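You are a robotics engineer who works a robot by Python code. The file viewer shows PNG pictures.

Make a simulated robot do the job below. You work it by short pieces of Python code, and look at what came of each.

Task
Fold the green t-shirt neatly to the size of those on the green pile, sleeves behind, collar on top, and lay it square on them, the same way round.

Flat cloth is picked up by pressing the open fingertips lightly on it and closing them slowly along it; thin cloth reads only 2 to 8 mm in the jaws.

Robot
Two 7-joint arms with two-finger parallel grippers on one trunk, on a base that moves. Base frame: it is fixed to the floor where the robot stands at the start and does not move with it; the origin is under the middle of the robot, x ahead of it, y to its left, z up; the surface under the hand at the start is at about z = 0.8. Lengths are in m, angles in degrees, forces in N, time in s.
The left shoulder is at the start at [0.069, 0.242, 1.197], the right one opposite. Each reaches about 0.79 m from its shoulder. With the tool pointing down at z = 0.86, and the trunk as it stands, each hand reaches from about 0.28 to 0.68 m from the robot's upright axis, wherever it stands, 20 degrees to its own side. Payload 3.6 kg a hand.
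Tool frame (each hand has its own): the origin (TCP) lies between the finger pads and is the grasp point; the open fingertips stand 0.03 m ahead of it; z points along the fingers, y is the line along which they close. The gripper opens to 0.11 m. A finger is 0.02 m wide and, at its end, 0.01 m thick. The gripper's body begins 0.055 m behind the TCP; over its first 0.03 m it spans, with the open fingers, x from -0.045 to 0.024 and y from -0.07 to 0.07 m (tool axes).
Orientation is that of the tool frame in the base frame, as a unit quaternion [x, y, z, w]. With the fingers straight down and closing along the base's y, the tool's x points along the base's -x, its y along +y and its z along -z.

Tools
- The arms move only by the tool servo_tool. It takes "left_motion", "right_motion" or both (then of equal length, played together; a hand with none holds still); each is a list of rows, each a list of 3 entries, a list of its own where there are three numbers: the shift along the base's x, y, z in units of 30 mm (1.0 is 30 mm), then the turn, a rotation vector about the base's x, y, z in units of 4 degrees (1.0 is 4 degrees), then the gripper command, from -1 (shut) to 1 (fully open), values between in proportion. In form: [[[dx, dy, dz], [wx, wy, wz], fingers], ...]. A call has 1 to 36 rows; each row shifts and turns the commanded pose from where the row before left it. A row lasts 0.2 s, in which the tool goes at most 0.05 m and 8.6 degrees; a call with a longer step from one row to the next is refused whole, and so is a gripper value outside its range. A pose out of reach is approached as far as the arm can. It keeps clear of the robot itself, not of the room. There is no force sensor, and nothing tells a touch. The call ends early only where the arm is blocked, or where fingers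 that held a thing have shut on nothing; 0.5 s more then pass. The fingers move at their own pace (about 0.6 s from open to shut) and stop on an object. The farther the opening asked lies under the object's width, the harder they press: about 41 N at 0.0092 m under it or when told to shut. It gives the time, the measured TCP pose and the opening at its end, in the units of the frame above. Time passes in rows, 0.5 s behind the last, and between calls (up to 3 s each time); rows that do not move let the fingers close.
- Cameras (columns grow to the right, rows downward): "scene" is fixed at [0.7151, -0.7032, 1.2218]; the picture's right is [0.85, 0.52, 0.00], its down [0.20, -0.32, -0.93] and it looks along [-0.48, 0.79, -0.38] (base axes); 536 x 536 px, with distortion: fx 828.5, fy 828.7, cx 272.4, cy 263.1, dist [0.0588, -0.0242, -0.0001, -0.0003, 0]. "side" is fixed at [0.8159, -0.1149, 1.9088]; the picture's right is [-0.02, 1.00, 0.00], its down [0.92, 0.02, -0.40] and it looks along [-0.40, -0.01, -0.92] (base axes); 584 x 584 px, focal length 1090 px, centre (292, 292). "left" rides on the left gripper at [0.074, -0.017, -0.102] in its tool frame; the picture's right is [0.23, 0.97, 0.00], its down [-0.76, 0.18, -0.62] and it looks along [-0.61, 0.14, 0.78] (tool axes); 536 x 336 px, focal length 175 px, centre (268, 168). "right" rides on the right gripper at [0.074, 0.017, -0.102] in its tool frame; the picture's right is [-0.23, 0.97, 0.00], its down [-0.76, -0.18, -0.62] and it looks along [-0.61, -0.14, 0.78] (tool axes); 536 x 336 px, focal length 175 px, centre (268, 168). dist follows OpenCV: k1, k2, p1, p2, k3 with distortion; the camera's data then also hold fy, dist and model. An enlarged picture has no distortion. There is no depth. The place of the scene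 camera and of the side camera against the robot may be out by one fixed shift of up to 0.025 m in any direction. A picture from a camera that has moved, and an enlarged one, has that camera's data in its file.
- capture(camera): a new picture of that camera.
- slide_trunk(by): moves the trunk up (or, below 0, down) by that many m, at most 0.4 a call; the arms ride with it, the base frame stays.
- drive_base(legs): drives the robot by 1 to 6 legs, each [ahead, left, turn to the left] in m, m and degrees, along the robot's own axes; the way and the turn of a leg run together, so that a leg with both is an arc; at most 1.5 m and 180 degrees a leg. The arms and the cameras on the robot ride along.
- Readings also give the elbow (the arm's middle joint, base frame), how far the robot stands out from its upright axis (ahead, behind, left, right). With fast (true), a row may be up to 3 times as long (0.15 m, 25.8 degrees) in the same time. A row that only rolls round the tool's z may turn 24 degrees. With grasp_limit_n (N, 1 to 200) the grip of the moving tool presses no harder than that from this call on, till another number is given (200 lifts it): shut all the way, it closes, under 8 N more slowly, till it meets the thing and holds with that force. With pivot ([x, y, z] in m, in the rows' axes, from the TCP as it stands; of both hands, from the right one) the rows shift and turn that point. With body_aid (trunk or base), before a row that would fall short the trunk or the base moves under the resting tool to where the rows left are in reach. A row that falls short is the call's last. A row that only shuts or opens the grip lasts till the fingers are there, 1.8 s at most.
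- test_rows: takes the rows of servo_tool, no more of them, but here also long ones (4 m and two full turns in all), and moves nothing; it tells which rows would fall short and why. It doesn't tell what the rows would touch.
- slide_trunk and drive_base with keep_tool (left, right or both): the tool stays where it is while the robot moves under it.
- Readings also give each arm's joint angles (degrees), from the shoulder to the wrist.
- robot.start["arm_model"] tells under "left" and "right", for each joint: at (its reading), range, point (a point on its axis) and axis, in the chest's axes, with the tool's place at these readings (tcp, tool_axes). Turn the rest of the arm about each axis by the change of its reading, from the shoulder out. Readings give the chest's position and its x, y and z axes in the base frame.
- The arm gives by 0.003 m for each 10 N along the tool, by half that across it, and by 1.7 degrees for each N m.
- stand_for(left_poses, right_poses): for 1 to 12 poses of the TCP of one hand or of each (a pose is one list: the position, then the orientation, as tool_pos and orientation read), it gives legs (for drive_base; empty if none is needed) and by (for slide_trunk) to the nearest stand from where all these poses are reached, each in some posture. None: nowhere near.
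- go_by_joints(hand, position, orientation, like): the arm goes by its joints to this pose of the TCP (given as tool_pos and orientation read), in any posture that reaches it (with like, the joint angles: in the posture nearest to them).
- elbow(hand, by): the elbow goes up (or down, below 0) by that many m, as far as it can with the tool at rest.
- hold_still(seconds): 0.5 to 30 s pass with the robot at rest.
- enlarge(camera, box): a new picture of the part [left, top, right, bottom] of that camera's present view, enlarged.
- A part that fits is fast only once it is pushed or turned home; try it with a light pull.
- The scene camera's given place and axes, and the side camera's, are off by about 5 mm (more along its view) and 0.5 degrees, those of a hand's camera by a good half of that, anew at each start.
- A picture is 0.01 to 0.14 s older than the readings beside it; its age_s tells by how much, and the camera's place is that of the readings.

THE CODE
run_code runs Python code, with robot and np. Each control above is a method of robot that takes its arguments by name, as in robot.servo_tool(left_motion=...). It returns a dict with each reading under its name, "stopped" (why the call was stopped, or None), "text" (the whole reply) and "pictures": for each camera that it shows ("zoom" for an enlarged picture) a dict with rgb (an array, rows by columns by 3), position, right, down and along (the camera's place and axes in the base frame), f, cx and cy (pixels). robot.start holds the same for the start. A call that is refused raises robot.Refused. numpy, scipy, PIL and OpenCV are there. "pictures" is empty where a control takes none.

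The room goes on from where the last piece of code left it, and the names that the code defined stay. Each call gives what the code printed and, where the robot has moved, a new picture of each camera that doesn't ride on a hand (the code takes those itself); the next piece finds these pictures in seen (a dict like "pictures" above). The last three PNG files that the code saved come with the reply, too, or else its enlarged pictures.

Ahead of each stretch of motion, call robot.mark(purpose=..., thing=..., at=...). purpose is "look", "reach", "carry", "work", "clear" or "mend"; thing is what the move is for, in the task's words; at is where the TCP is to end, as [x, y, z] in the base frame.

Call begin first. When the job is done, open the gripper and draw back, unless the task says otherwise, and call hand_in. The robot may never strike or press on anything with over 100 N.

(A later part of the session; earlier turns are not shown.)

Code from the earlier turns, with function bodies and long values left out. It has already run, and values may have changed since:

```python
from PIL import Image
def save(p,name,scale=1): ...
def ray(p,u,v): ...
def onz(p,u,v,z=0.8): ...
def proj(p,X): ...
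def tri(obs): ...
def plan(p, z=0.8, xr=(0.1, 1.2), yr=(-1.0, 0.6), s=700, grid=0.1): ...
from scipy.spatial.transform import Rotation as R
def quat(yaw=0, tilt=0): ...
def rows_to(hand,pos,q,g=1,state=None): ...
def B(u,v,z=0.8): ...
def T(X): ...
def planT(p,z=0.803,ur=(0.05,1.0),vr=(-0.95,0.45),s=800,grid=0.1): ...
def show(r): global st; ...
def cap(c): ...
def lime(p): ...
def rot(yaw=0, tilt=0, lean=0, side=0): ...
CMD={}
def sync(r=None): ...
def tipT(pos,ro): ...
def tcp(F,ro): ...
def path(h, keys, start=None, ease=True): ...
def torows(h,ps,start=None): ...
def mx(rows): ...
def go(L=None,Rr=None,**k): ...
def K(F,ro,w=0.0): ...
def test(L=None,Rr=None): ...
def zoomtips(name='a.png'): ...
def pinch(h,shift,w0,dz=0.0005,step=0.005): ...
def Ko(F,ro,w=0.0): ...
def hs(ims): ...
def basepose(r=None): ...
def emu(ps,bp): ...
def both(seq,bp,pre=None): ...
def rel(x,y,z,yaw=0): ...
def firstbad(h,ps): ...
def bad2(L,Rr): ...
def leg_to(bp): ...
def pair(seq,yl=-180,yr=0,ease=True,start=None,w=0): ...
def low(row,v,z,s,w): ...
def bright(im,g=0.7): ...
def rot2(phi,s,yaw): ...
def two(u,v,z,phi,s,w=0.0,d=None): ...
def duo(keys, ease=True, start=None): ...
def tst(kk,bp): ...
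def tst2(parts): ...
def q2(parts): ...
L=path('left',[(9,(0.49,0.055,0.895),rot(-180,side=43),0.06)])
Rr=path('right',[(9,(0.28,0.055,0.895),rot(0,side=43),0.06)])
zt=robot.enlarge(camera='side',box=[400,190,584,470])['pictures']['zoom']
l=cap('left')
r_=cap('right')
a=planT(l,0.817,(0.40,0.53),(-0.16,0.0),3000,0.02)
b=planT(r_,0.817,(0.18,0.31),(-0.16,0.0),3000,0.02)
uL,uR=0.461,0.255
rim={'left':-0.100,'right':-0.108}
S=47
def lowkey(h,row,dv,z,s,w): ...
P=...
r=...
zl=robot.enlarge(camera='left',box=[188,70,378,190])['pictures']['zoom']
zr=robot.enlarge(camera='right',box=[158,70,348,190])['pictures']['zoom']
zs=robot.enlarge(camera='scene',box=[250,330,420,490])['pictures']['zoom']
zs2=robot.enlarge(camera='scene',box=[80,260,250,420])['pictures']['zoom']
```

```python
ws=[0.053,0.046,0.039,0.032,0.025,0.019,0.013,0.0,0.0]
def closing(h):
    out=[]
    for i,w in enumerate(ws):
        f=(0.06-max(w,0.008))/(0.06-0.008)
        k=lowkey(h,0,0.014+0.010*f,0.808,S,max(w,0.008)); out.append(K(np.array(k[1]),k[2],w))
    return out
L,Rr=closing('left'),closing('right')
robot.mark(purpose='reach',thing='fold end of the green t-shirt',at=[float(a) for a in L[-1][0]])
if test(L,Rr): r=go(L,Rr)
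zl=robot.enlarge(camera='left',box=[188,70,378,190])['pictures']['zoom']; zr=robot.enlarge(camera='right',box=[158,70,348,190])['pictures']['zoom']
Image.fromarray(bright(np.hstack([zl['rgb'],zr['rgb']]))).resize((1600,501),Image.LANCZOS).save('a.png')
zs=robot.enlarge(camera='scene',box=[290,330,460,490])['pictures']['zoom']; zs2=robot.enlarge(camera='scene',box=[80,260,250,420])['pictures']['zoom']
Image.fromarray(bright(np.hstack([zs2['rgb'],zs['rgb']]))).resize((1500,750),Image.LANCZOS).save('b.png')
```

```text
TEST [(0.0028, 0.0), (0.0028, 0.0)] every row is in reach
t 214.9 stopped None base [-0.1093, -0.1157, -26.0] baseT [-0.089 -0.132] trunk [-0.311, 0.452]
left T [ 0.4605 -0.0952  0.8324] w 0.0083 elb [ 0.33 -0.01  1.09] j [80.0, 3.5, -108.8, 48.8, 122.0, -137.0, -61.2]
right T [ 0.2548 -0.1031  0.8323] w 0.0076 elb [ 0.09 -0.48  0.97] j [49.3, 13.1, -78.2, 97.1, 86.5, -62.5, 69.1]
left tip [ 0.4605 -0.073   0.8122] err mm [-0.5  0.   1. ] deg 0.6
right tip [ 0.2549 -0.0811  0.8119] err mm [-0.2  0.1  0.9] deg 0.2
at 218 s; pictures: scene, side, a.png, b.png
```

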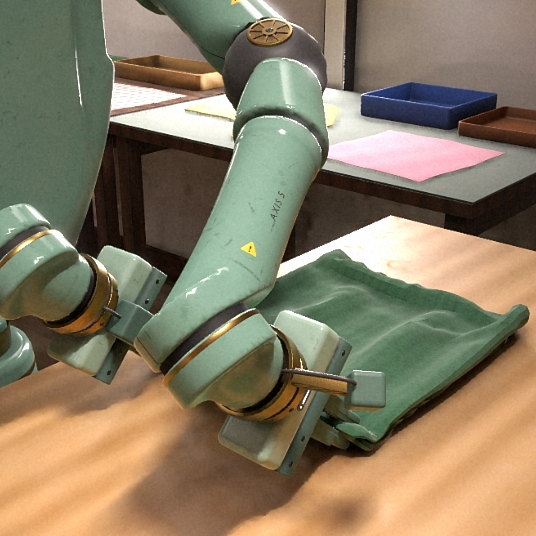

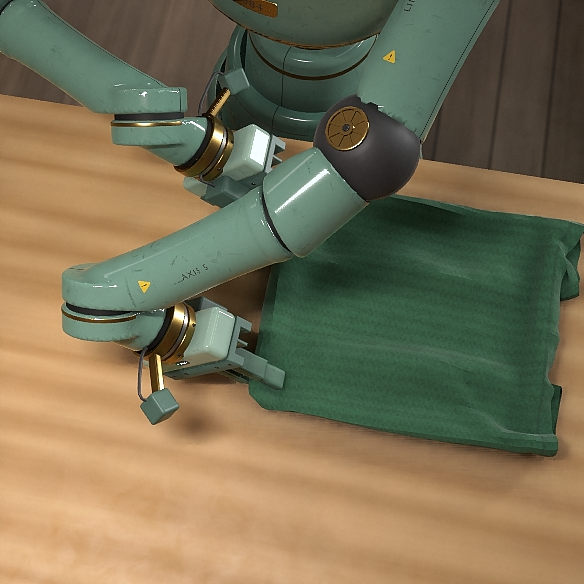

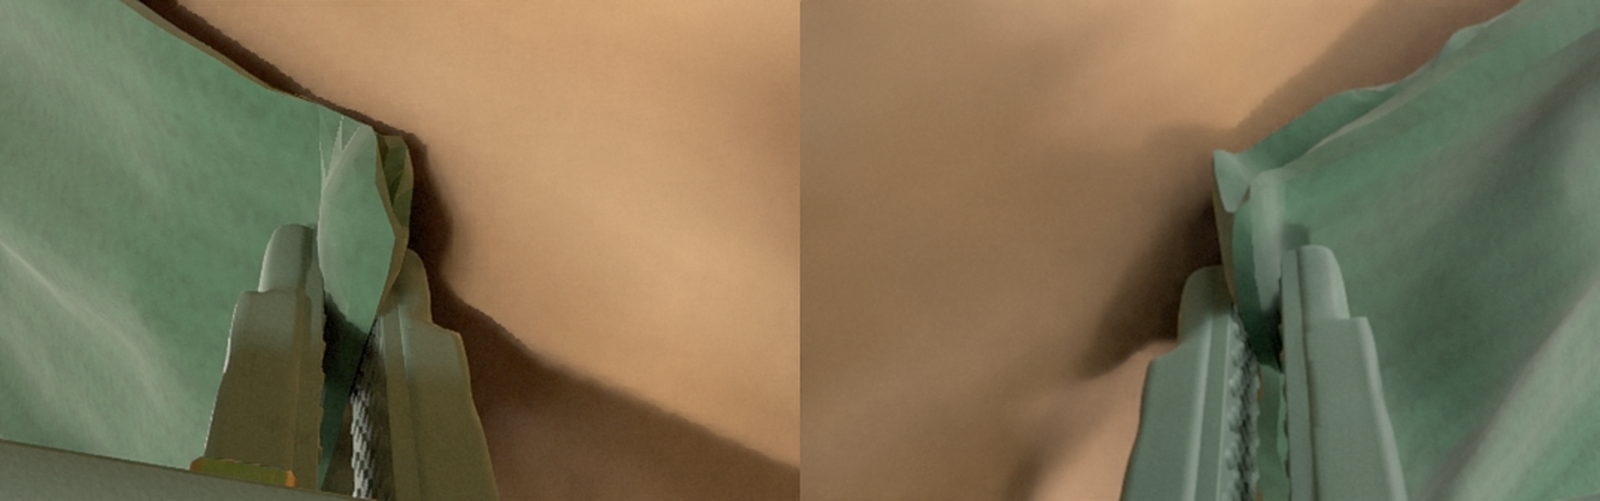

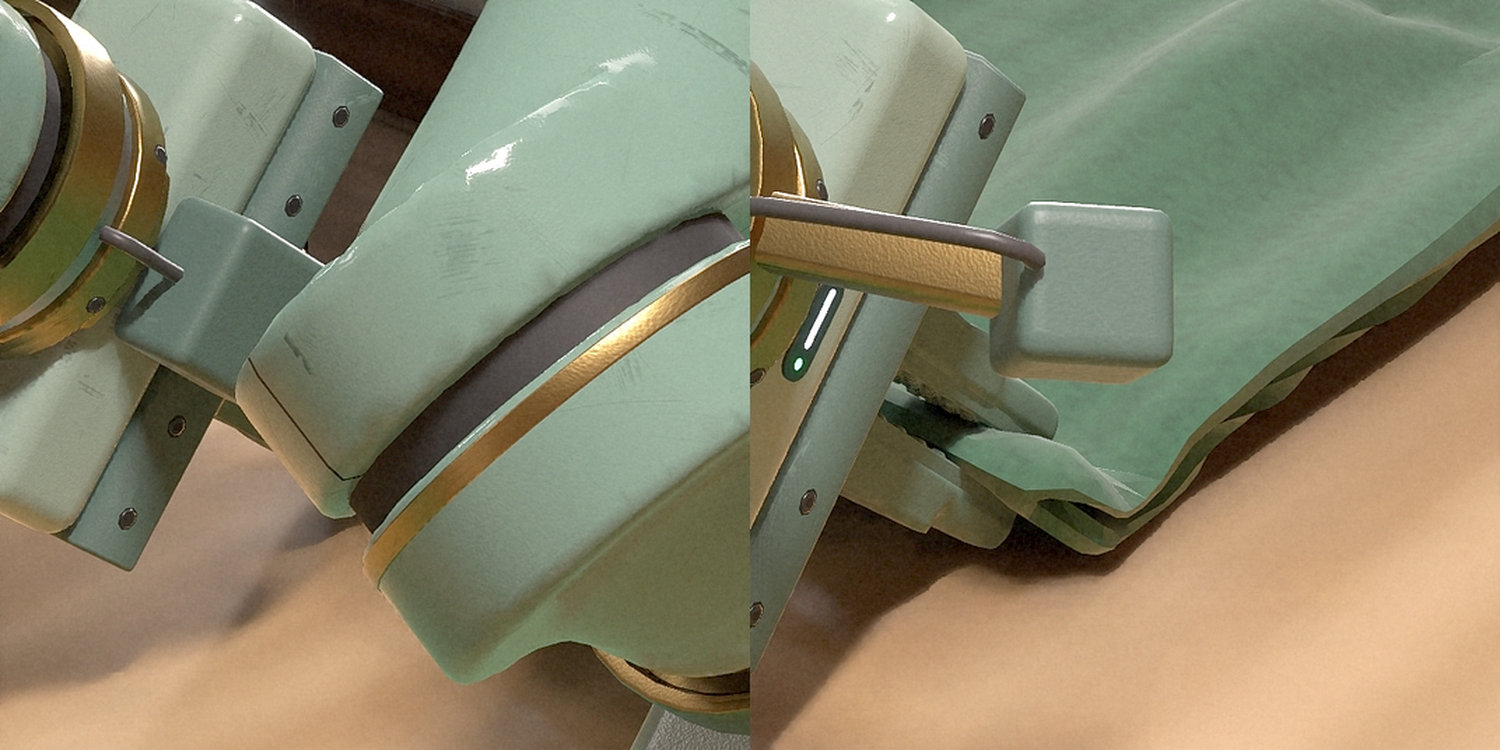

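```python
L=path('left',[(6,(0.461,-0.068,0.89),rot(-180,side=36),0),(12,(0.462,-0.065,1.02),rot(-180,side=20),0),(18,(0.468,-0.068,1.125),rot(-180,side=11),0),(25,(0.480,-0.075,1.188),rot(-180,side=6),0)])
Rr=path('right',[(6,(0.255,-0.074,0.892),rot(0,side=36),0),(12,(0.256,-0.068,1.025),rot(0,side=20),0),(18,(0.262,-0.069,1.130),rot(0,side=11),0),(25,(0.274,-0.075,1.193),rot(0,side=6),0)])
robot.mark(purpose='carry',thing='folded green t-shirt',at=[float(a) for a in L[-1][0]])
if test(L,Rr): r=go(L,Rr)
l=cap('left'); r_=cap('right')
Image.fromarray(np.vstack([l['rgb'],r_['rgb']])).resize((1072,1344),Image.LANCZOS).save('c.png')
save(cap('scene'),'a.png',1.8)
```

```text
TEST [(0.0359, 4.1), (0.0368, 4.1)] every row is in reach
t 225.1 stopped None base [-0.1093, -0.1157, -26.0] baseT [-0.089 -0.132] trunk [-0.311, 0.452]
left T [ 0.48  -0.078  1.217] w 0.0076 elb [0.33 0.13 1.33] j [126.1, 30.4, -96.7, 74.5, 162.9, -140.4, -64.1]
right T [ 0.2736 -0.0779  1.2228] w 0.0072 elb [ 0.19 -0.36  1.33] j [124.2, -13.4, -75.4, 75.0, 155.9, -121.0, 119.4]
left tip [ 0.48   -0.0749  1.1872] err mm [ 0.   0.2 -0.8] deg 0.3
right tip [ 0.2736 -0.0749  1.193 ] err mm [-0.4  0.3 -0. ] deg 0.2
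at 225 s; pictures: scene, side, c.png, a.png
```

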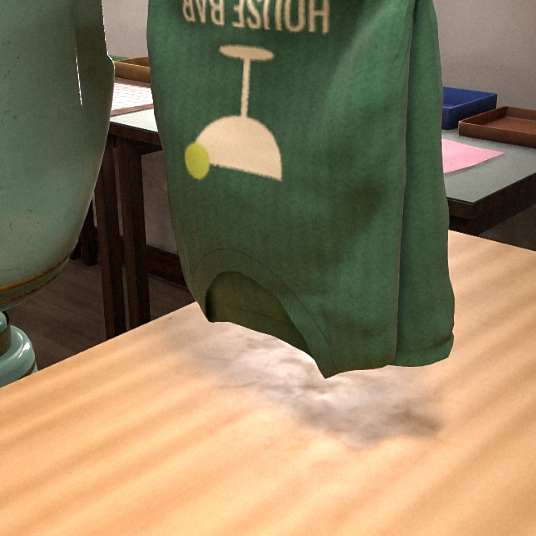

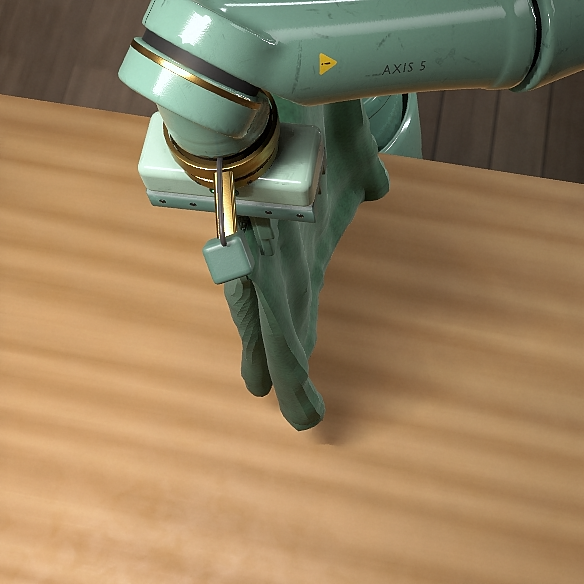

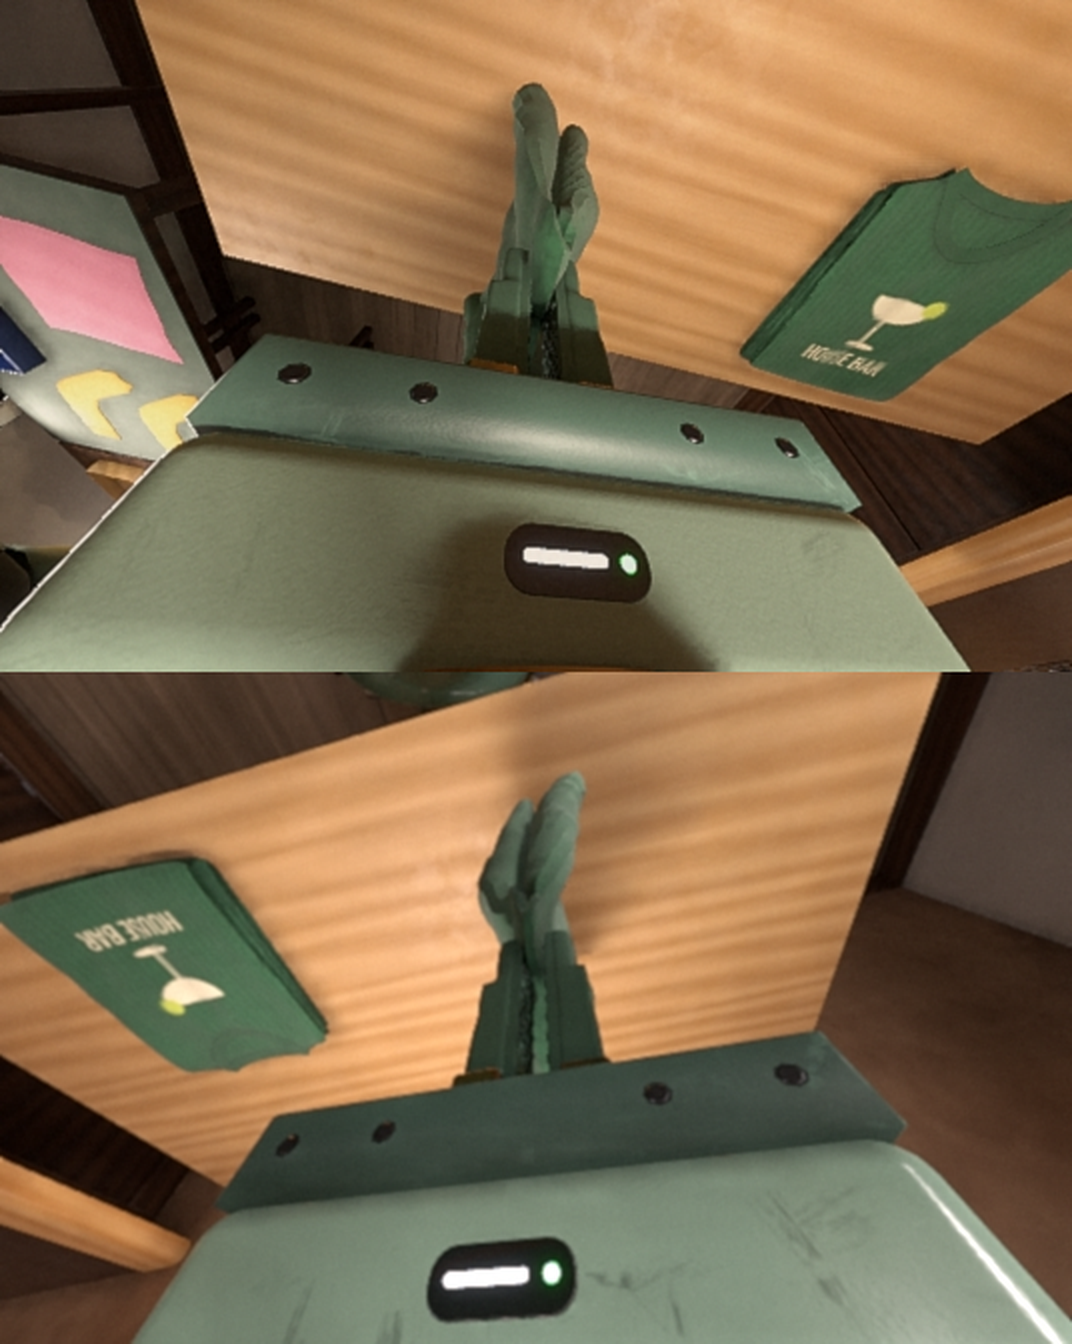

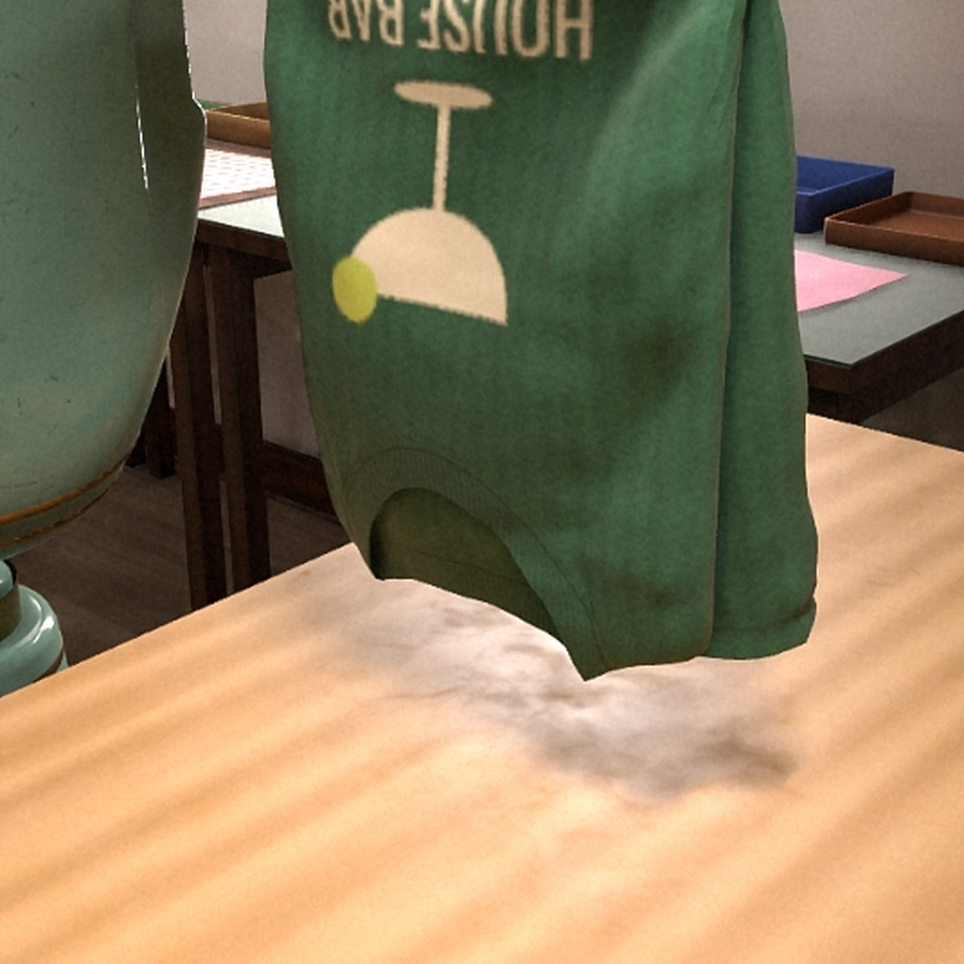

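```python
sc=cap('scene'); sd=cap('side'); l=cap('left'); r_=cap('right')
def onv(p,x,y,v):
    d=T(ray(p,x,y)); o=T(p['position']); return o+d*(v-o[1])/d[1]
for nm,(x,y) in {'neck far':(325,379),'neck near':(211,322),'shoulder far':(393,365),'hem far':(449,357),'stem foot':(246,52),'front neck':(232,272)}.items():
    print(nm,[onv(sc,x,y,v).round(3).tolist() for v in (-0.10,-0.08,-0.06,-0.04)])
for nm,o in [('shoulder far',[(sc,393,365),(sd,257,395)]),('hem far',[(sc,449,357),(sd,310,428)]),('shoulder far L',[(sc,393,365),(l,287,64)]),('hem far L',[(sc,449,357),(l,265,43)])]:
    X,e=tri(o); print(nm,T(X).round(3),e)
zt=robot.enlarge(camera='side',box=[190,100,450,450])['pictures']['zoom']; Image.fromarray(bright(zt['rgb'])).resize((900,900),Image.LANCZOS).save('a.png')
zl=robot.enlarge(camera='left',box=[188,30,348,170])['pictures']['zoom']; zr=robot.enlarge(camera='right',box=[188,30,348,170])['pictures']['zoom']
Image.fromarray(bright(np.hstack([zl['rgb'],zr['rgb']]))).resize((1600,501),Image.LANCZOS).save('b.png')
a=planT(l,0.833,(0.15,0.62),(-0.82,-0.42),1500,0.05); b=planT(r_,0.833,(0.15,0.62),(-0.82,-0.42),1500,0.05)
Image.fromarray(bright(np.hstack([a,b]))).save('c.png')
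```

```text
neck far [[0.464, -0.1, 0.878], [0.449, -0.08, 0.864], [0.434, -0.06, 0.849], [0.42, -0.04, 0.835]]
neck near [[0.333, -0.1, 0.888], [0.313, -0.08, 0.874], [0.293, -0.06, 0.86], [0.273, -0.04, 0.846]]
shoulder far [[0.527, -0.1, 0.914], [0.515, -0.08, 0.901], [0.503, -0.06, 0.888], [0.491, -0.04, 0.876]]
hem far [[0.573, -0.1, 0.937], [0.563, -0.08, 0.925], [0.552, -0.06, 0.913], [0.542, -0.04, 0.901]]
stem foot [[0.381, -0.1, 1.132], [0.362, -0.08, 1.129], [0.344, -0.06, 1.125], [0.326, -0.04, 1.121]]
front neck [[0.361, -0.1, 0.945], [0.342, -0.08, 0.934], [0.323, -0.06, 0.922], [0.304, -0.04, 0.91]]
shoulder far [ 0.51  -0.076  0.899] [array([-2.6, -1.2]), array([0.3, 2.3])]
hem far [ 0.53 -0.02  0.89] [array([-1.9, -0.9]), array([0.2, 1.7])]
shoulder far L [ 0.51  -0.078  0.899] [array([-4.4, -0.9]), array([-0.3, -2. ])]
hem far L [ 0.532 -0.025  0.892] [array([-2.9, -0.3]), array([-0.3, -1.4])]
at 225 s; pictures: a.png, b.png, c.png
```

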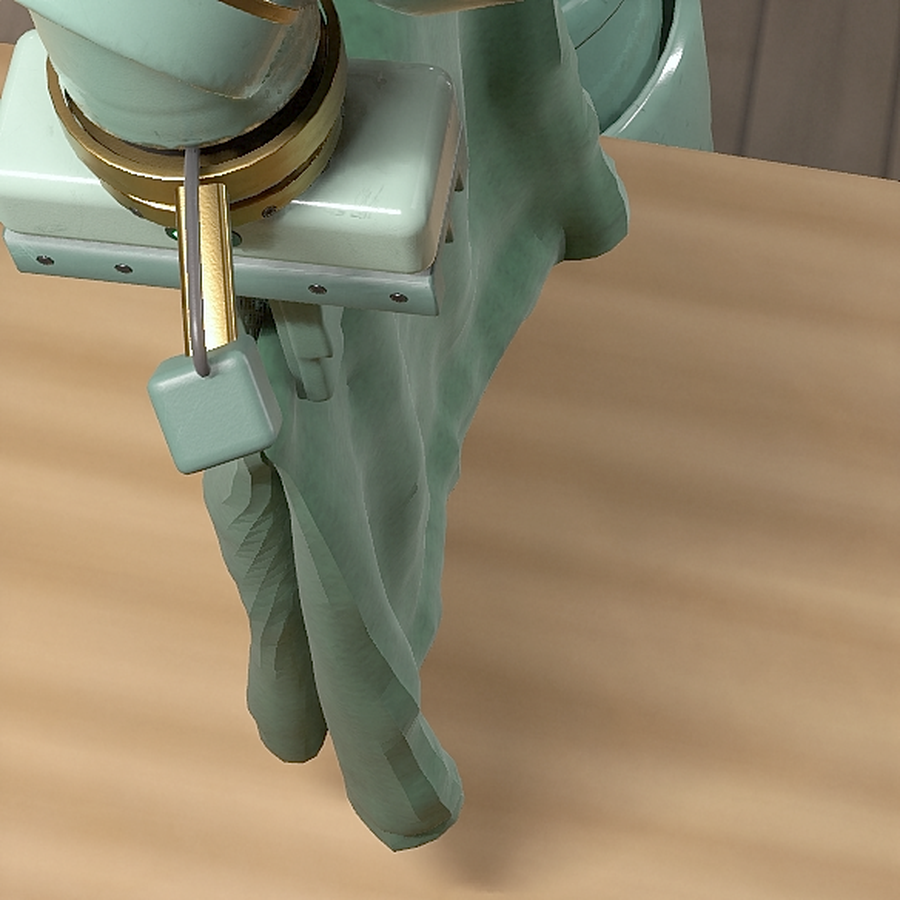

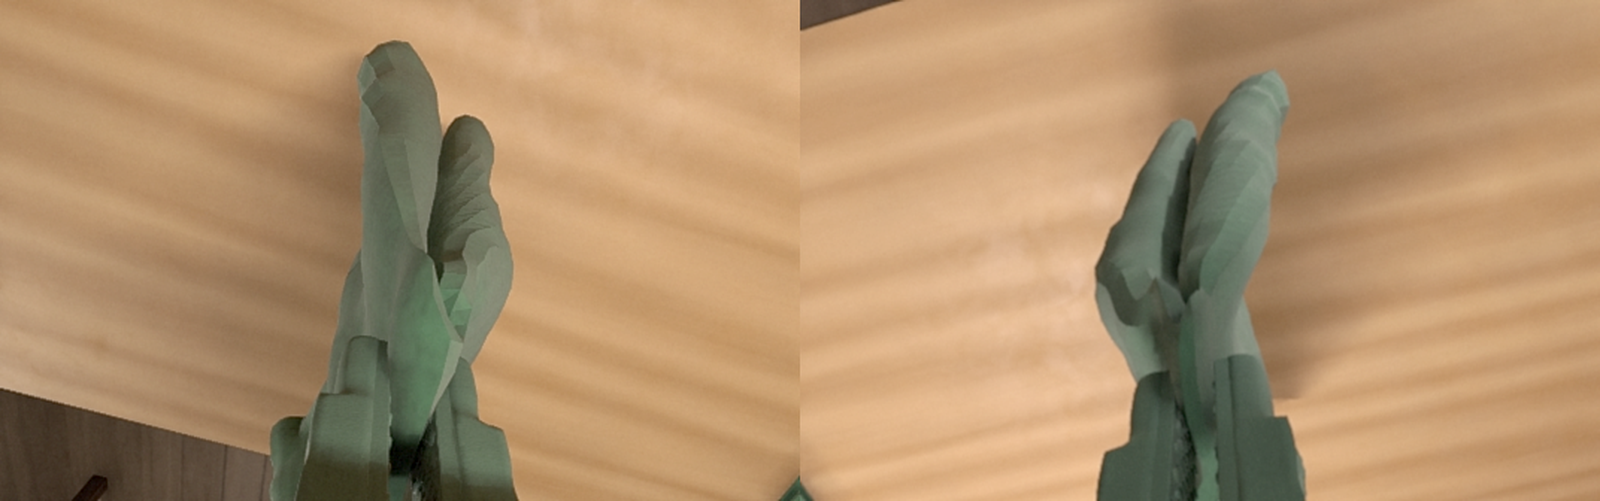

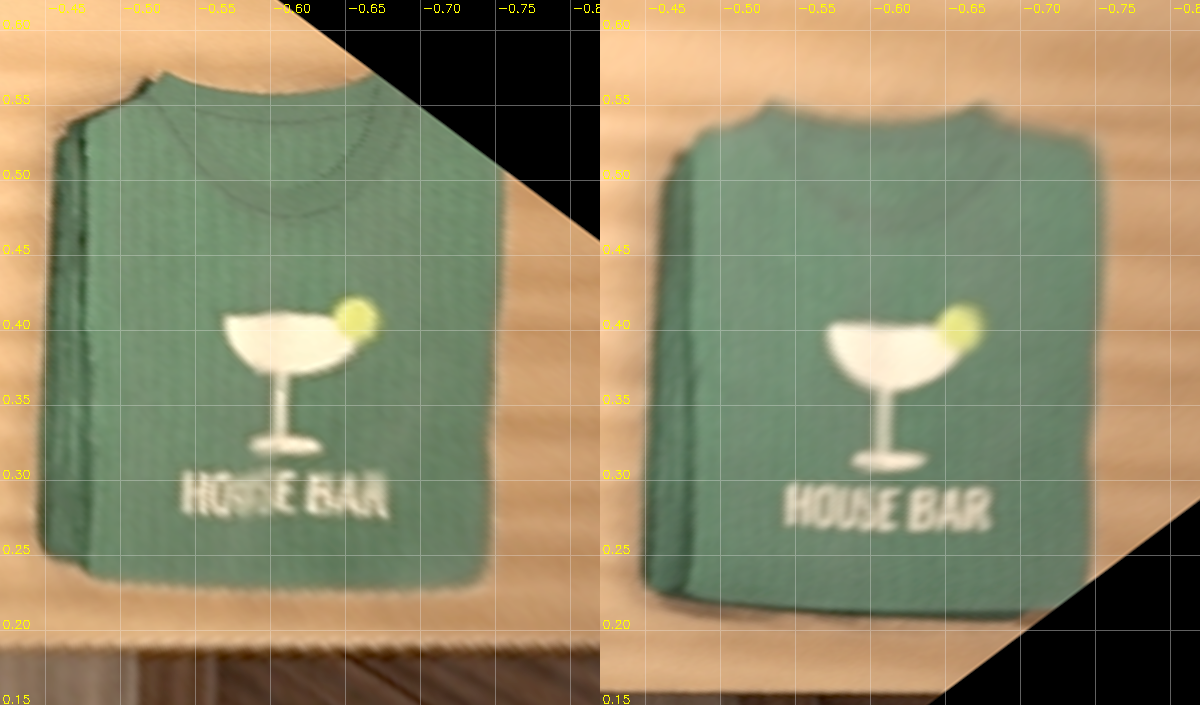

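```python
def onzT(p,x,y,z): return T(onz(p,x,y,z)).round(3)
print('L hem',onzT(zl,392/800*536,41/501*336,0.89),'L sh',onzT(zl,467/800*536,115/501*336,0.90))
print('R hem',onzT(zr,(1272-800)/800*536,72/501*336,0.89),'R sh',onzT(zr,(1182-800)/800*536,120/501*336,0.90))
X,e=tri([(zr,(1272-800)/800*536,72/501*336),(zt,615/900*584,185/900*584)]); print(T(X).round(3),e)
DH=0.103
for bp2 in [(-0.18,-0.595,0),(-0.17,-0.595,0)]:
  for s1 in (-40,-45,-50):
    ka=[(0.40,-0.10,1.195,15,0),(0.45,-0.16,1.195,35,-12),(0.53,-0.26,1.195,58,-30)]
    k2=[(0.595,-0.617,1.195,90,s1),(0.595,-0.617,1.12,90,s1),(0.48,-0.617,1.07,90,s1),(0.40,-0.617,1.0,90,-45),(0.3,-0.617,0.91,90,-45),(0.24,-0.617,0.86,90,-45),(0.21,-0.617,0.86,90,-45),(0.20,-0.617,0.92,90,-35)]
    print(bp2,s1,q2([(ka,basepose()),(k2,bp2)]))
```

```text
L hem [ 0.533 -0.027  0.89 ] L sh [ 0.51  -0.078  0.9  ]
R hem [0.244 0.005 0.89 ] R sh [ 0.253 -0.052  0.9  ]
[0.242 0.006 0.9  ] [array([ 2. , -1.2]), array([-3.1,  0.4])]
(-0.18, -0.595, 0) -40 left hand would fall short: row 4 (row 4: the arm is stretched; short by 0.01 m and 1.0 degrees | right hand would fall short: row 11 (row 11: joint 4 at its end (1 is at the shoulder); short by 0.017 m and 2.0 degrees
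(-0.18, -0.595, 0) -45 right hand would fall short: row 11 (row 11: joint 4 at its end (1 is at the shoulder); short by 0.017 m and 2.0 degrees
(-0.18, -0.595, 0) -50 right hand would fall short: row 11 (row 11: joint 4 at its end (1 is at the shoulder); short by 0.017 m and 2.0 degrees
(-0.17, -0.595, 0) -40 right hand would fall short: row 11 (row 11: joint 4 at its end (1 is at the shoulder); short by 0.032 m and 5.0 degrees
(-0.17, -0.595, 0) -45 right hand would fall short: row 11 (row 11: joint 4 at its end (1 is at the shoulder); short by 0.032 m and 5.0 degrees
(-0.17, -0.595, 0) -50 right hand would fall short: row 11 (row 11: joint 4 at its end (1 is at the shoulder); short by 0.032 m and 5.0 degrees
at 225 s; pictures: scene, side
```

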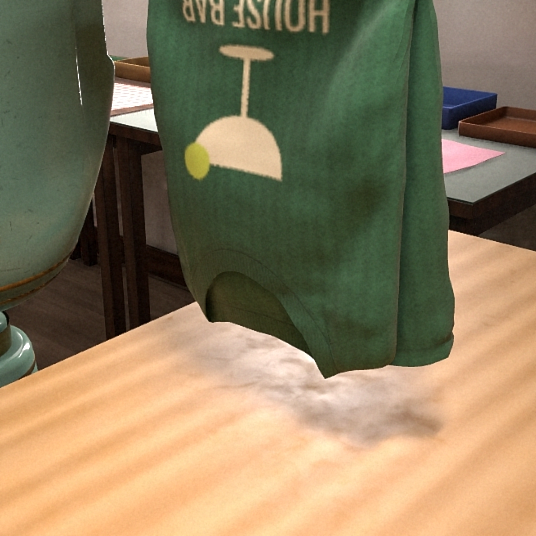

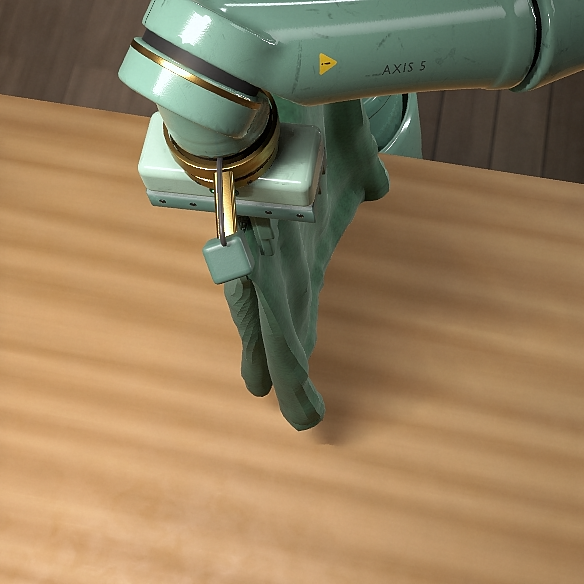

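```python
def addoff(L,Rr,offs):
    return [(p-B(*o)/2,ro,w) for (p,ro,w),o in zip(L,offs)],[(p+B(*o)/2,ro,w) for (p,ro,w),o in zip(Rr,offs)]
bp2=(-0.185,-0.595,0.0); c=basepose()
d=R.from_euler('z',c[2],degrees=True).apply([0.59-bp2[0],-0.612-bp2[1],0]); tgt=(c[0]+d[0],c[1]+d[1]); print(tgt)
L,Rr=duo([(0,0.377,-0.075,1.1905,0,6,0),(5,0.415,-0.115,1.195,16,0,0),(10,0.475,-0.185,1.195,36,-13,0),(15,0.555,-0.275,1.195,56,-29,0),(21,tgt[0],tgt[1],1.195,90+c[2],-46,0)])
L,Rr=addoff(L,Rr,[(0,0,x) for x in np.linspace(0.005,0.008,len(L))])
robot.mark(purpose='carry',thing='folded green t-shirt',at=[float(a) for a in B(0.57,-0.509,1.215)])
ok=test(L,Rr)
if ok:
    r=go(L,Rr)
    l=cap('left'); r_=cap('right')
    Image.fromarray(np.vstack([l['rgb'],r_['rgb']])).resize((1072,1344),Image.LANCZOS).save('c.png')
```

```text
(np.float64(0.6476133296827637), np.float64(-0.3719607537736729))
TEST [(0.0243, 8.1), (0.0467, 8.1)] every row is in reach
t 230.3 stopped None base [-0.1093, -0.1157, -26.0] baseT [-0.089 -0.132] trunk [-0.311, 0.452]
left T [ 0.6568 -0.267   1.2107] w 0.0076 elb [ 0.33 -0.02  1.29] j [115.7, 2.0, -98.5, 36.9, 99.5, -73.4, -29.8]
right T [ 0.5962 -0.4647  1.2195] w 0.0068 elb [ 0.2  -0.47  1.24] j [103.0, 5.1, -57.6, 42.3, 70.2, -90.5, -32.1]
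left tip [ 0.6775 -0.2732  1.1899] err mm [ 0.1  0.1 -1.1] deg 0.1
right tip [ 0.6168 -0.471   1.1987] err mm [-1.  -0.3 -0.3] deg 0.2
at 232 s; pictures: scene, side, c.png
```

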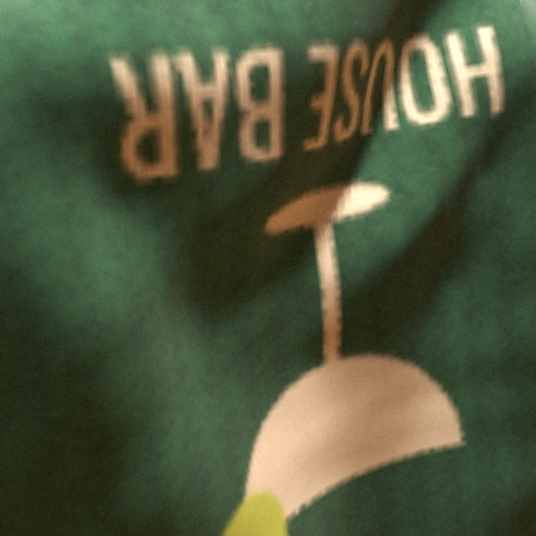

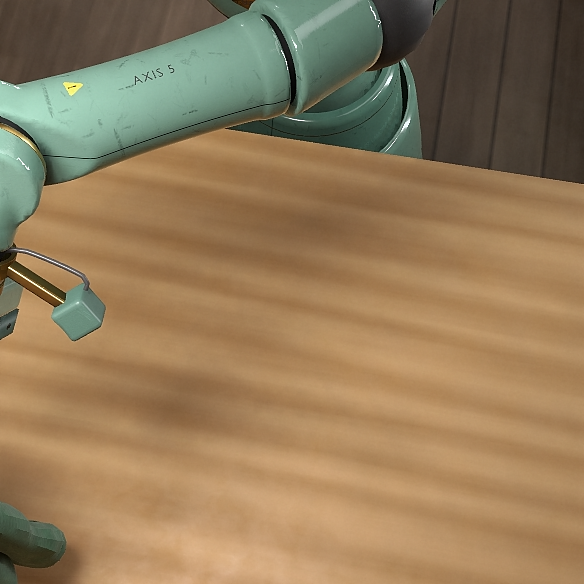

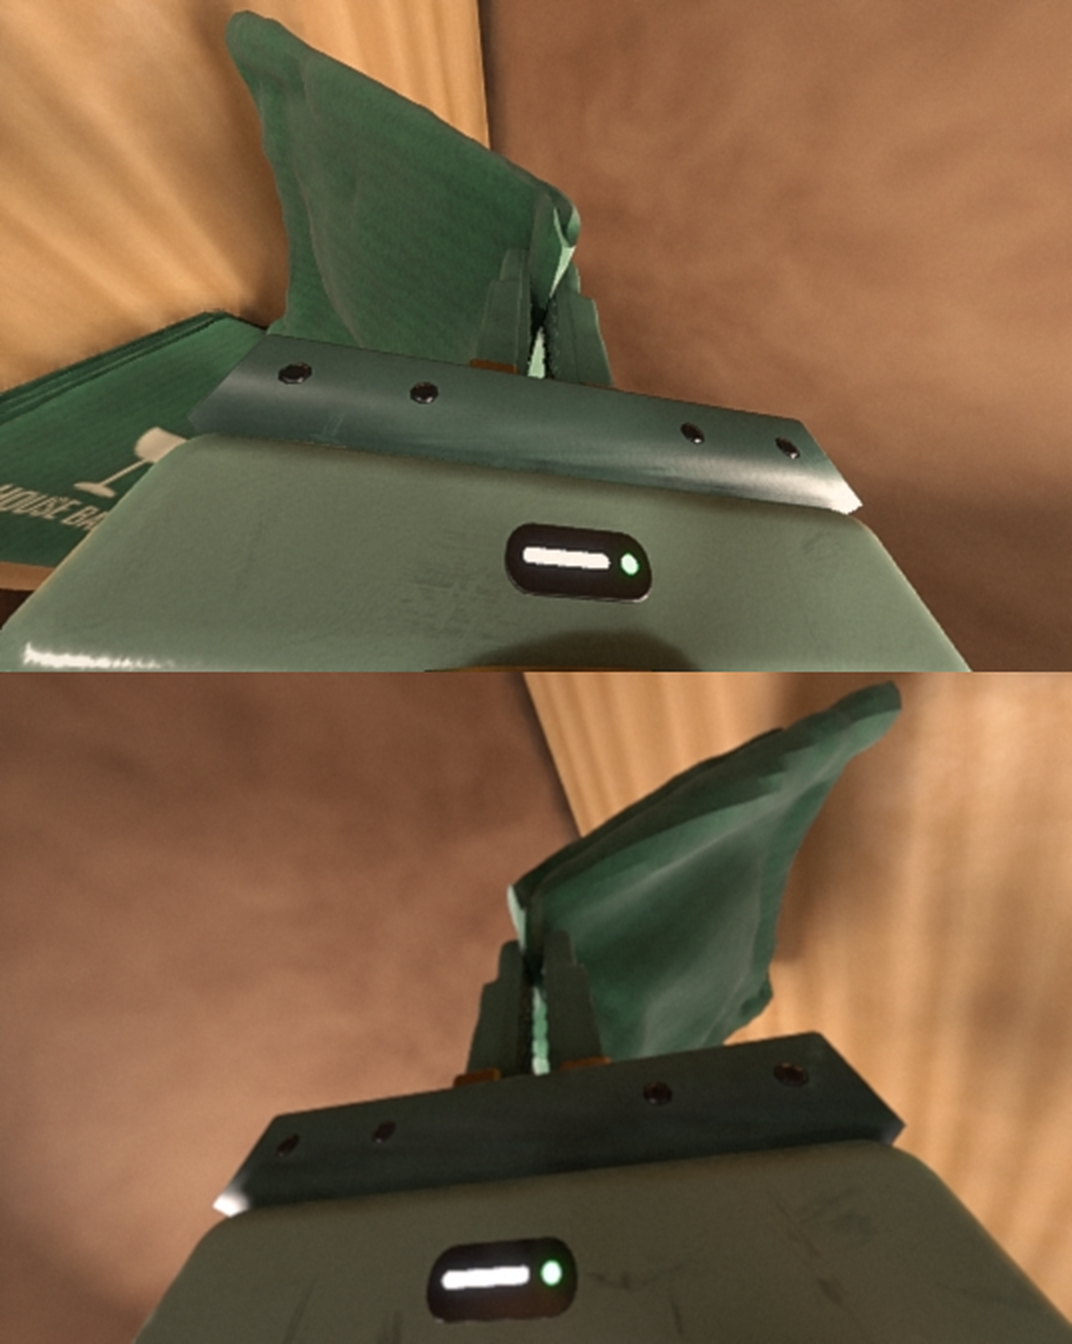

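```python
r=robot.drive_base(legs=[leg_to(bp2)]); show(r); sync(r); print(basepose())
for h in ['left','right']: print(h,tipT(*CMD[h][:2]).round(4))
l=cap('left'); r_=cap('right')
Image.fromarray(bright(np.vstack([l['rgb'],r_['rgb']]))).resize((1072,1344),Image.LANCZOS).save('c.png')
a=planT(l,0.833,(0.15,0.70),(-0.82,-0.42),1500,0.05); b=planT(r_,0.833,(0.15,0.70),(-0.82,-0.42),1500,0.05)
Image.fromarray(bright(np.hstack([a,b]))).save('a.png')
```

```text
t 235.1 stopped None base [-0.2824, -0.5641, -9.1] baseT [-0.189 -0.602] trunk [-0.311, 0.452]
left T [ 0.567  -0.5172  1.2108] w 0.0076 elb [ 0.18 -0.38  1.29] j [115.7, 2.1, -98.5, 37.0, 99.4, -73.3, -29.7]
right T [ 0.5659 -0.7237  1.2194] w 0.0068 elb [ 0.19 -0.85  1.24] j [103.0, 5.1, -57.6, 42.4, 70.2, -90.5, -32.0]
[-0.1885783  -0.60199401  0.1       ]
left [ 0.5886 -0.5172  1.19  ]
right [ 0.5875 -0.7239  1.1986]
at 236 s; pictures: scene, side, c.png, a.png
```

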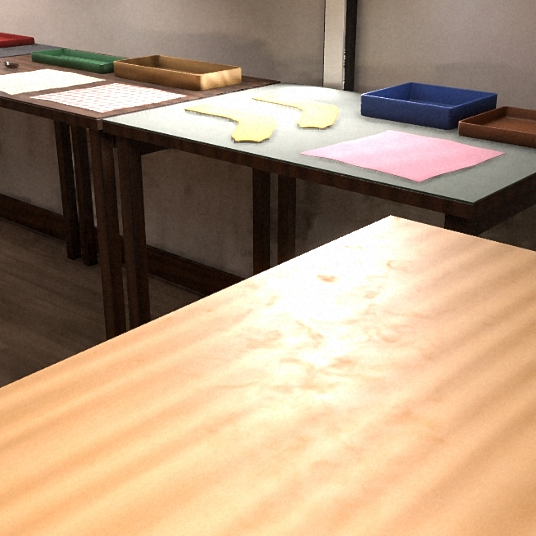

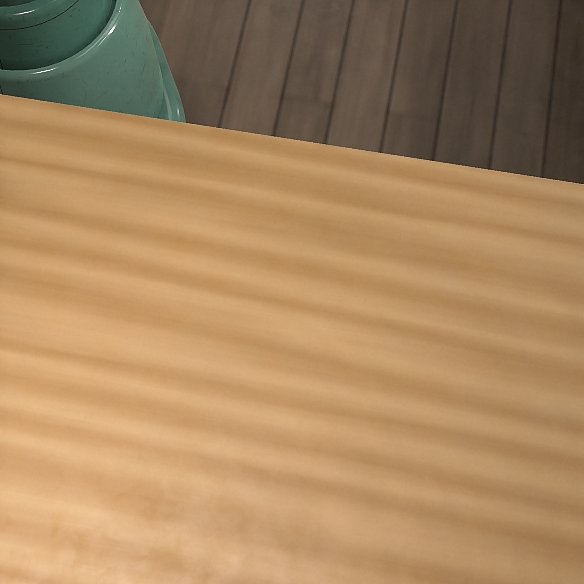

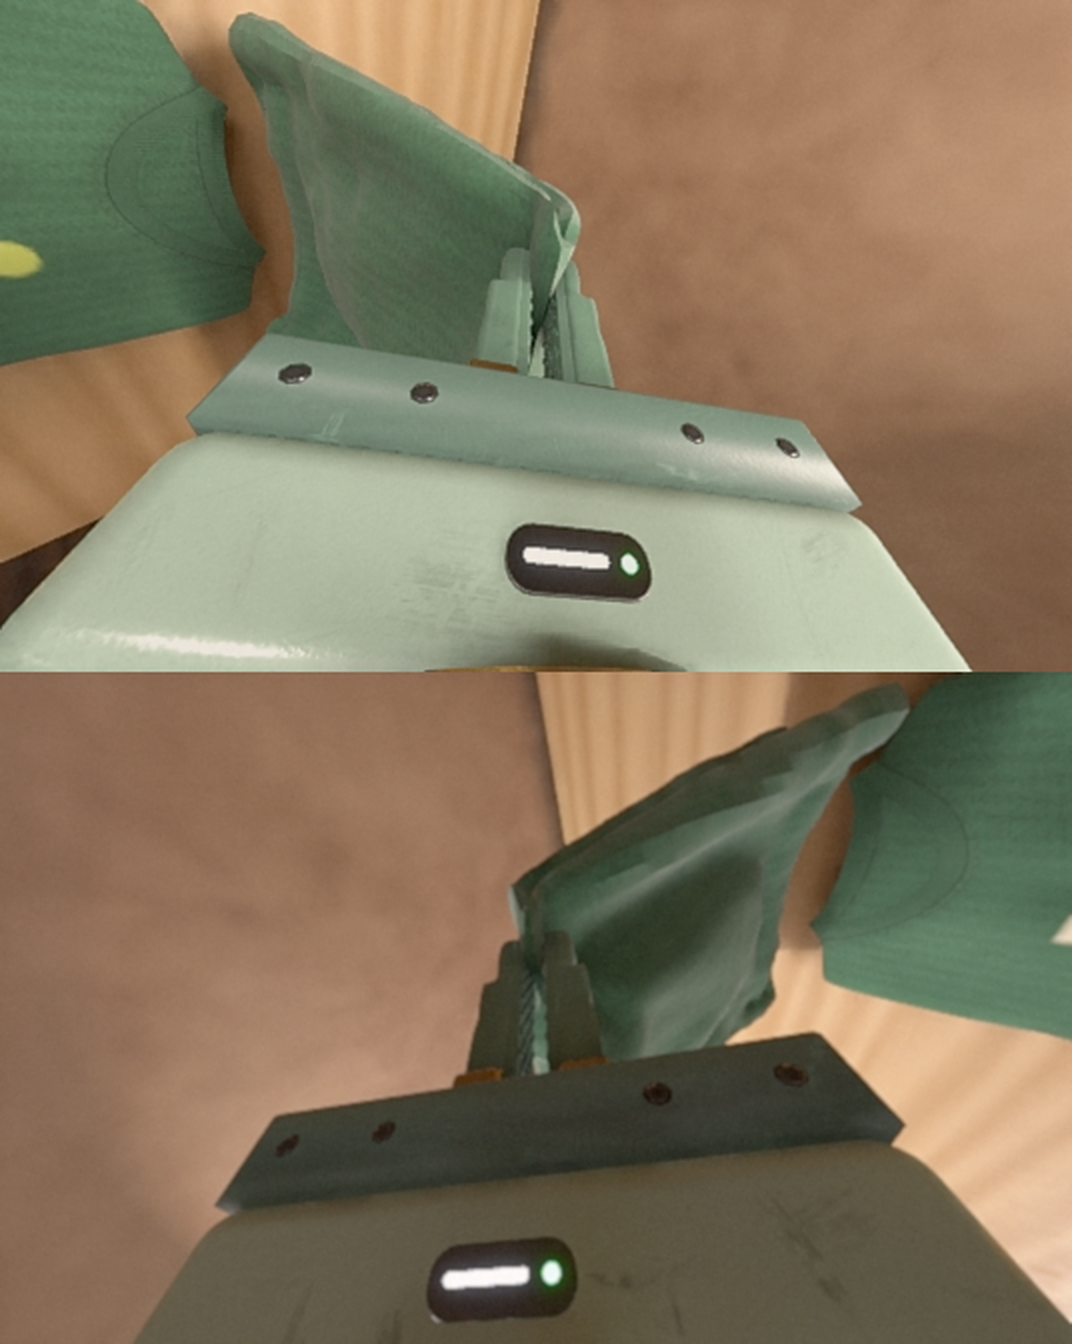

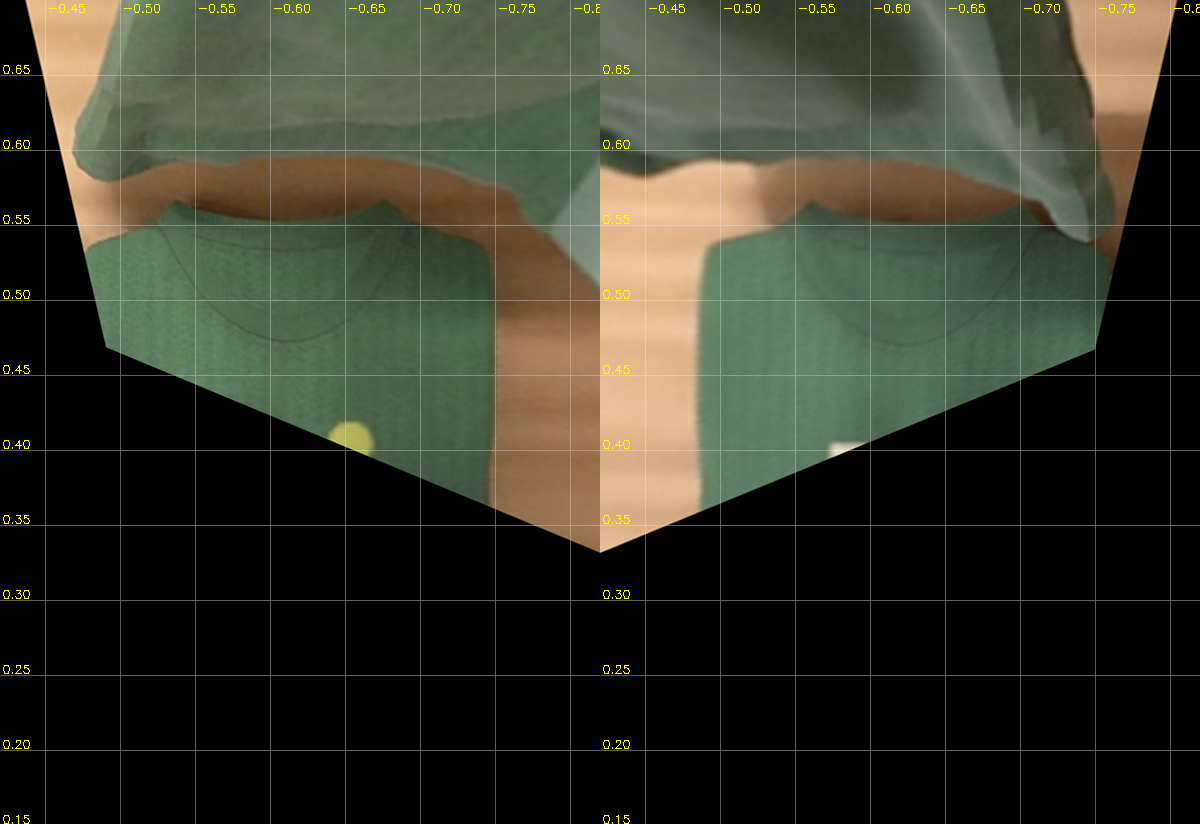

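```python
zl=robot.enlarge(camera='left',box=[20,0,200,180])['pictures']['zoom']; zr=robot.enlarge(camera='right',box=[340,0,520,180])['pictures']['zoom']
Image.fromarray(bright(zl['rgb'])).resize((1072,672),Image.LANCZOS).save('a.png'); Image.fromarray(bright(zr['rgb'])).resize((1072,672),Image.LANCZOS).save('b.png')
print(T(l['position']).round(3),T(r_['position']).round(3))
for nm,a,b in [('neck pt L',(228,106),(813,926-672)),('neck pt R',(266,256),(851,771-672)),('front neck',(106,176),(968,850-672)),('sh corner L',(190,68),(824,978-672)),('hem L',(238,35),(774,995-672)),('hem R',(272,328),(905,705-672)),('hem mid',(293,230),(800,850-672))]:
    X,e=tri([(l,a[0]/2,a[1]/2),(r_,b[0]/2,b[1]/2)]); print(nm,T(X).round(3),e)
```

```text
[ 0.482 -0.444  1.269] [ 0.48  -0.797  1.278]
neck pt L [ 0.569 -0.543  0.806] [array([-2.6, -0.3]), array([-1.9, -0.1])]
neck pt R [ 0.572 -0.7    0.8  ] [array([-0.7,  0.1]), array([-0.9,  0.1])]
front neck [ 0.474 -0.618  0.763] [array([-1.5,  0.1]), array([-1.4, -0. ])]
sh corner L [ 0.54  -0.509  0.857] [array([-5.6, -0.7]), array([-3.4, -0.4])]
hem L [ 0.575 -0.481  0.873] [array([-1.8, -0.3]), array([-1. , -0.1])]
hem R [ 0.542 -0.752  0.871] [array([-2.7,  0.6]), array([-5. ,  1.1])]
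hem mid [ 0.589 -0.646  0.852] [array([-2.2,  0.1]), array([-2.5,  0.2])]
at 236 s; pictures: a.png, b.png
```

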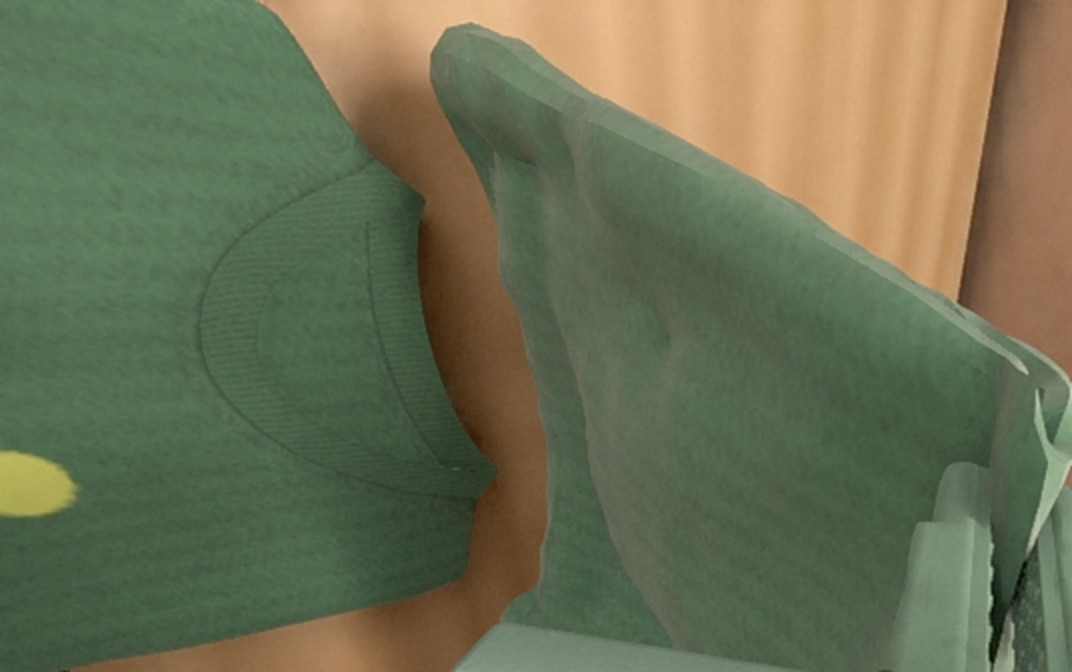

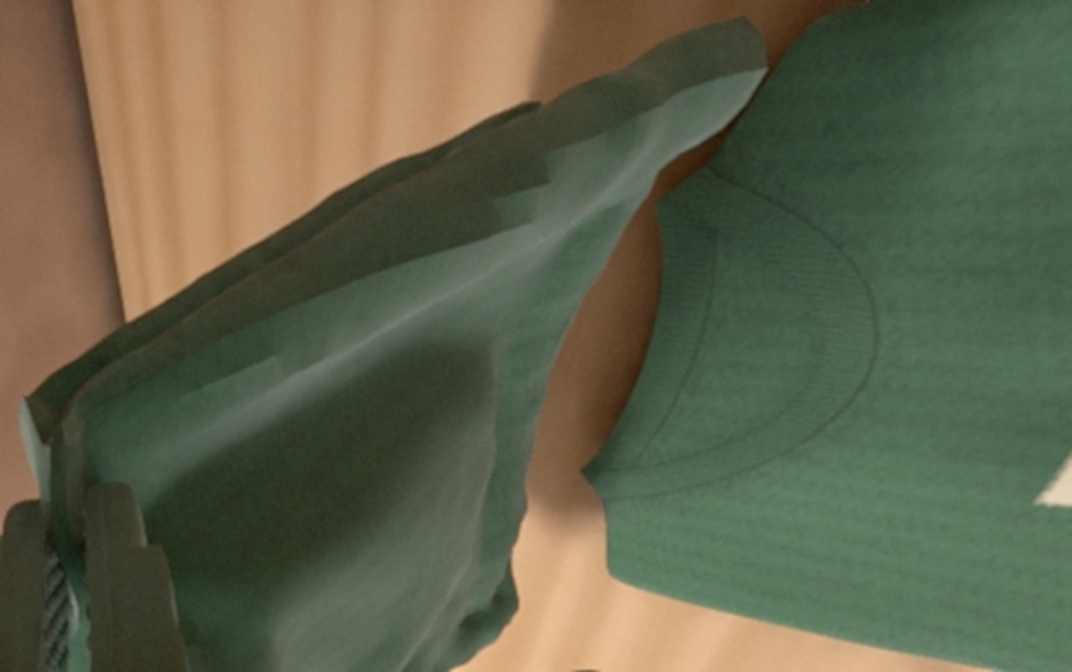

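```python
L,Rr=duo([(0,0.588,-0.6205,1.1943,89.7,-46,0),(4,0.588,-0.621,1.145,92,-46,0),(7,0.574,-0.621,1.122,92.5,-46,0),(12,0.520,-0.621,1.106,92,-46,0)])
L,Rr=addoff(L,Rr,[(0,0,0.008)]*len(L))
robot.mark(purpose='carry',thing='folded green t-shirt onto the green pile',at=[float(a) for a in B(0.23,-0.51,0.88)])
if test(L,Rr): r=go(L,Rr)
def look(zp=0.83,ur=(0.15,0.70)):
    global l,r_
    l=cap('left'); r_=cap('right')
    Image.fromarray(bright(np.vstack([l['rgb'],r_['rgb']]))).resize((1072,1344),Image.LANCZOS).save('c.png')
    a=planT(l,zp,ur,(-0.82,-0.42),1500,0.05); b=planT(r_,zp,ur,(-0.82,-0.42),1500,0.05)
    Image.fromarray(bright(np.hstack([a,b]))).save('a.png')
look()
```

```text
TEST [(0.0147, 0.6), (0.0142, 0.6)] every row is in reach
t 239.6 stopped None base [-0.2825, -0.5642, -9.1] baseT [-0.189 -0.602] trunk [-0.311, 0.452]
left T [ 0.4947 -0.5181  1.1226] w 0.0076 elb [ 0.18 -0.3   1.28] j [117.0, 16.3, -108.5, 77.4, 87.0, -73.2, 3.4]
right T [ 0.5023 -0.7236  1.1317] w 0.0068 elb [ 0.18 -0.92  1.15] j [87.6, 19.7, -59.2, 78.8, 70.3, -99.1, -14.3]
left tip [ 0.5162 -0.5173  1.1017] err mm [-0.1  0.7 -0.2] deg 0.2
right tip [ 0.5238 -0.7227  1.1108] err mm [0.2 1.1 0.9] deg 0.4
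at 240 s; pictures: scene, side, c.png, a.png
```

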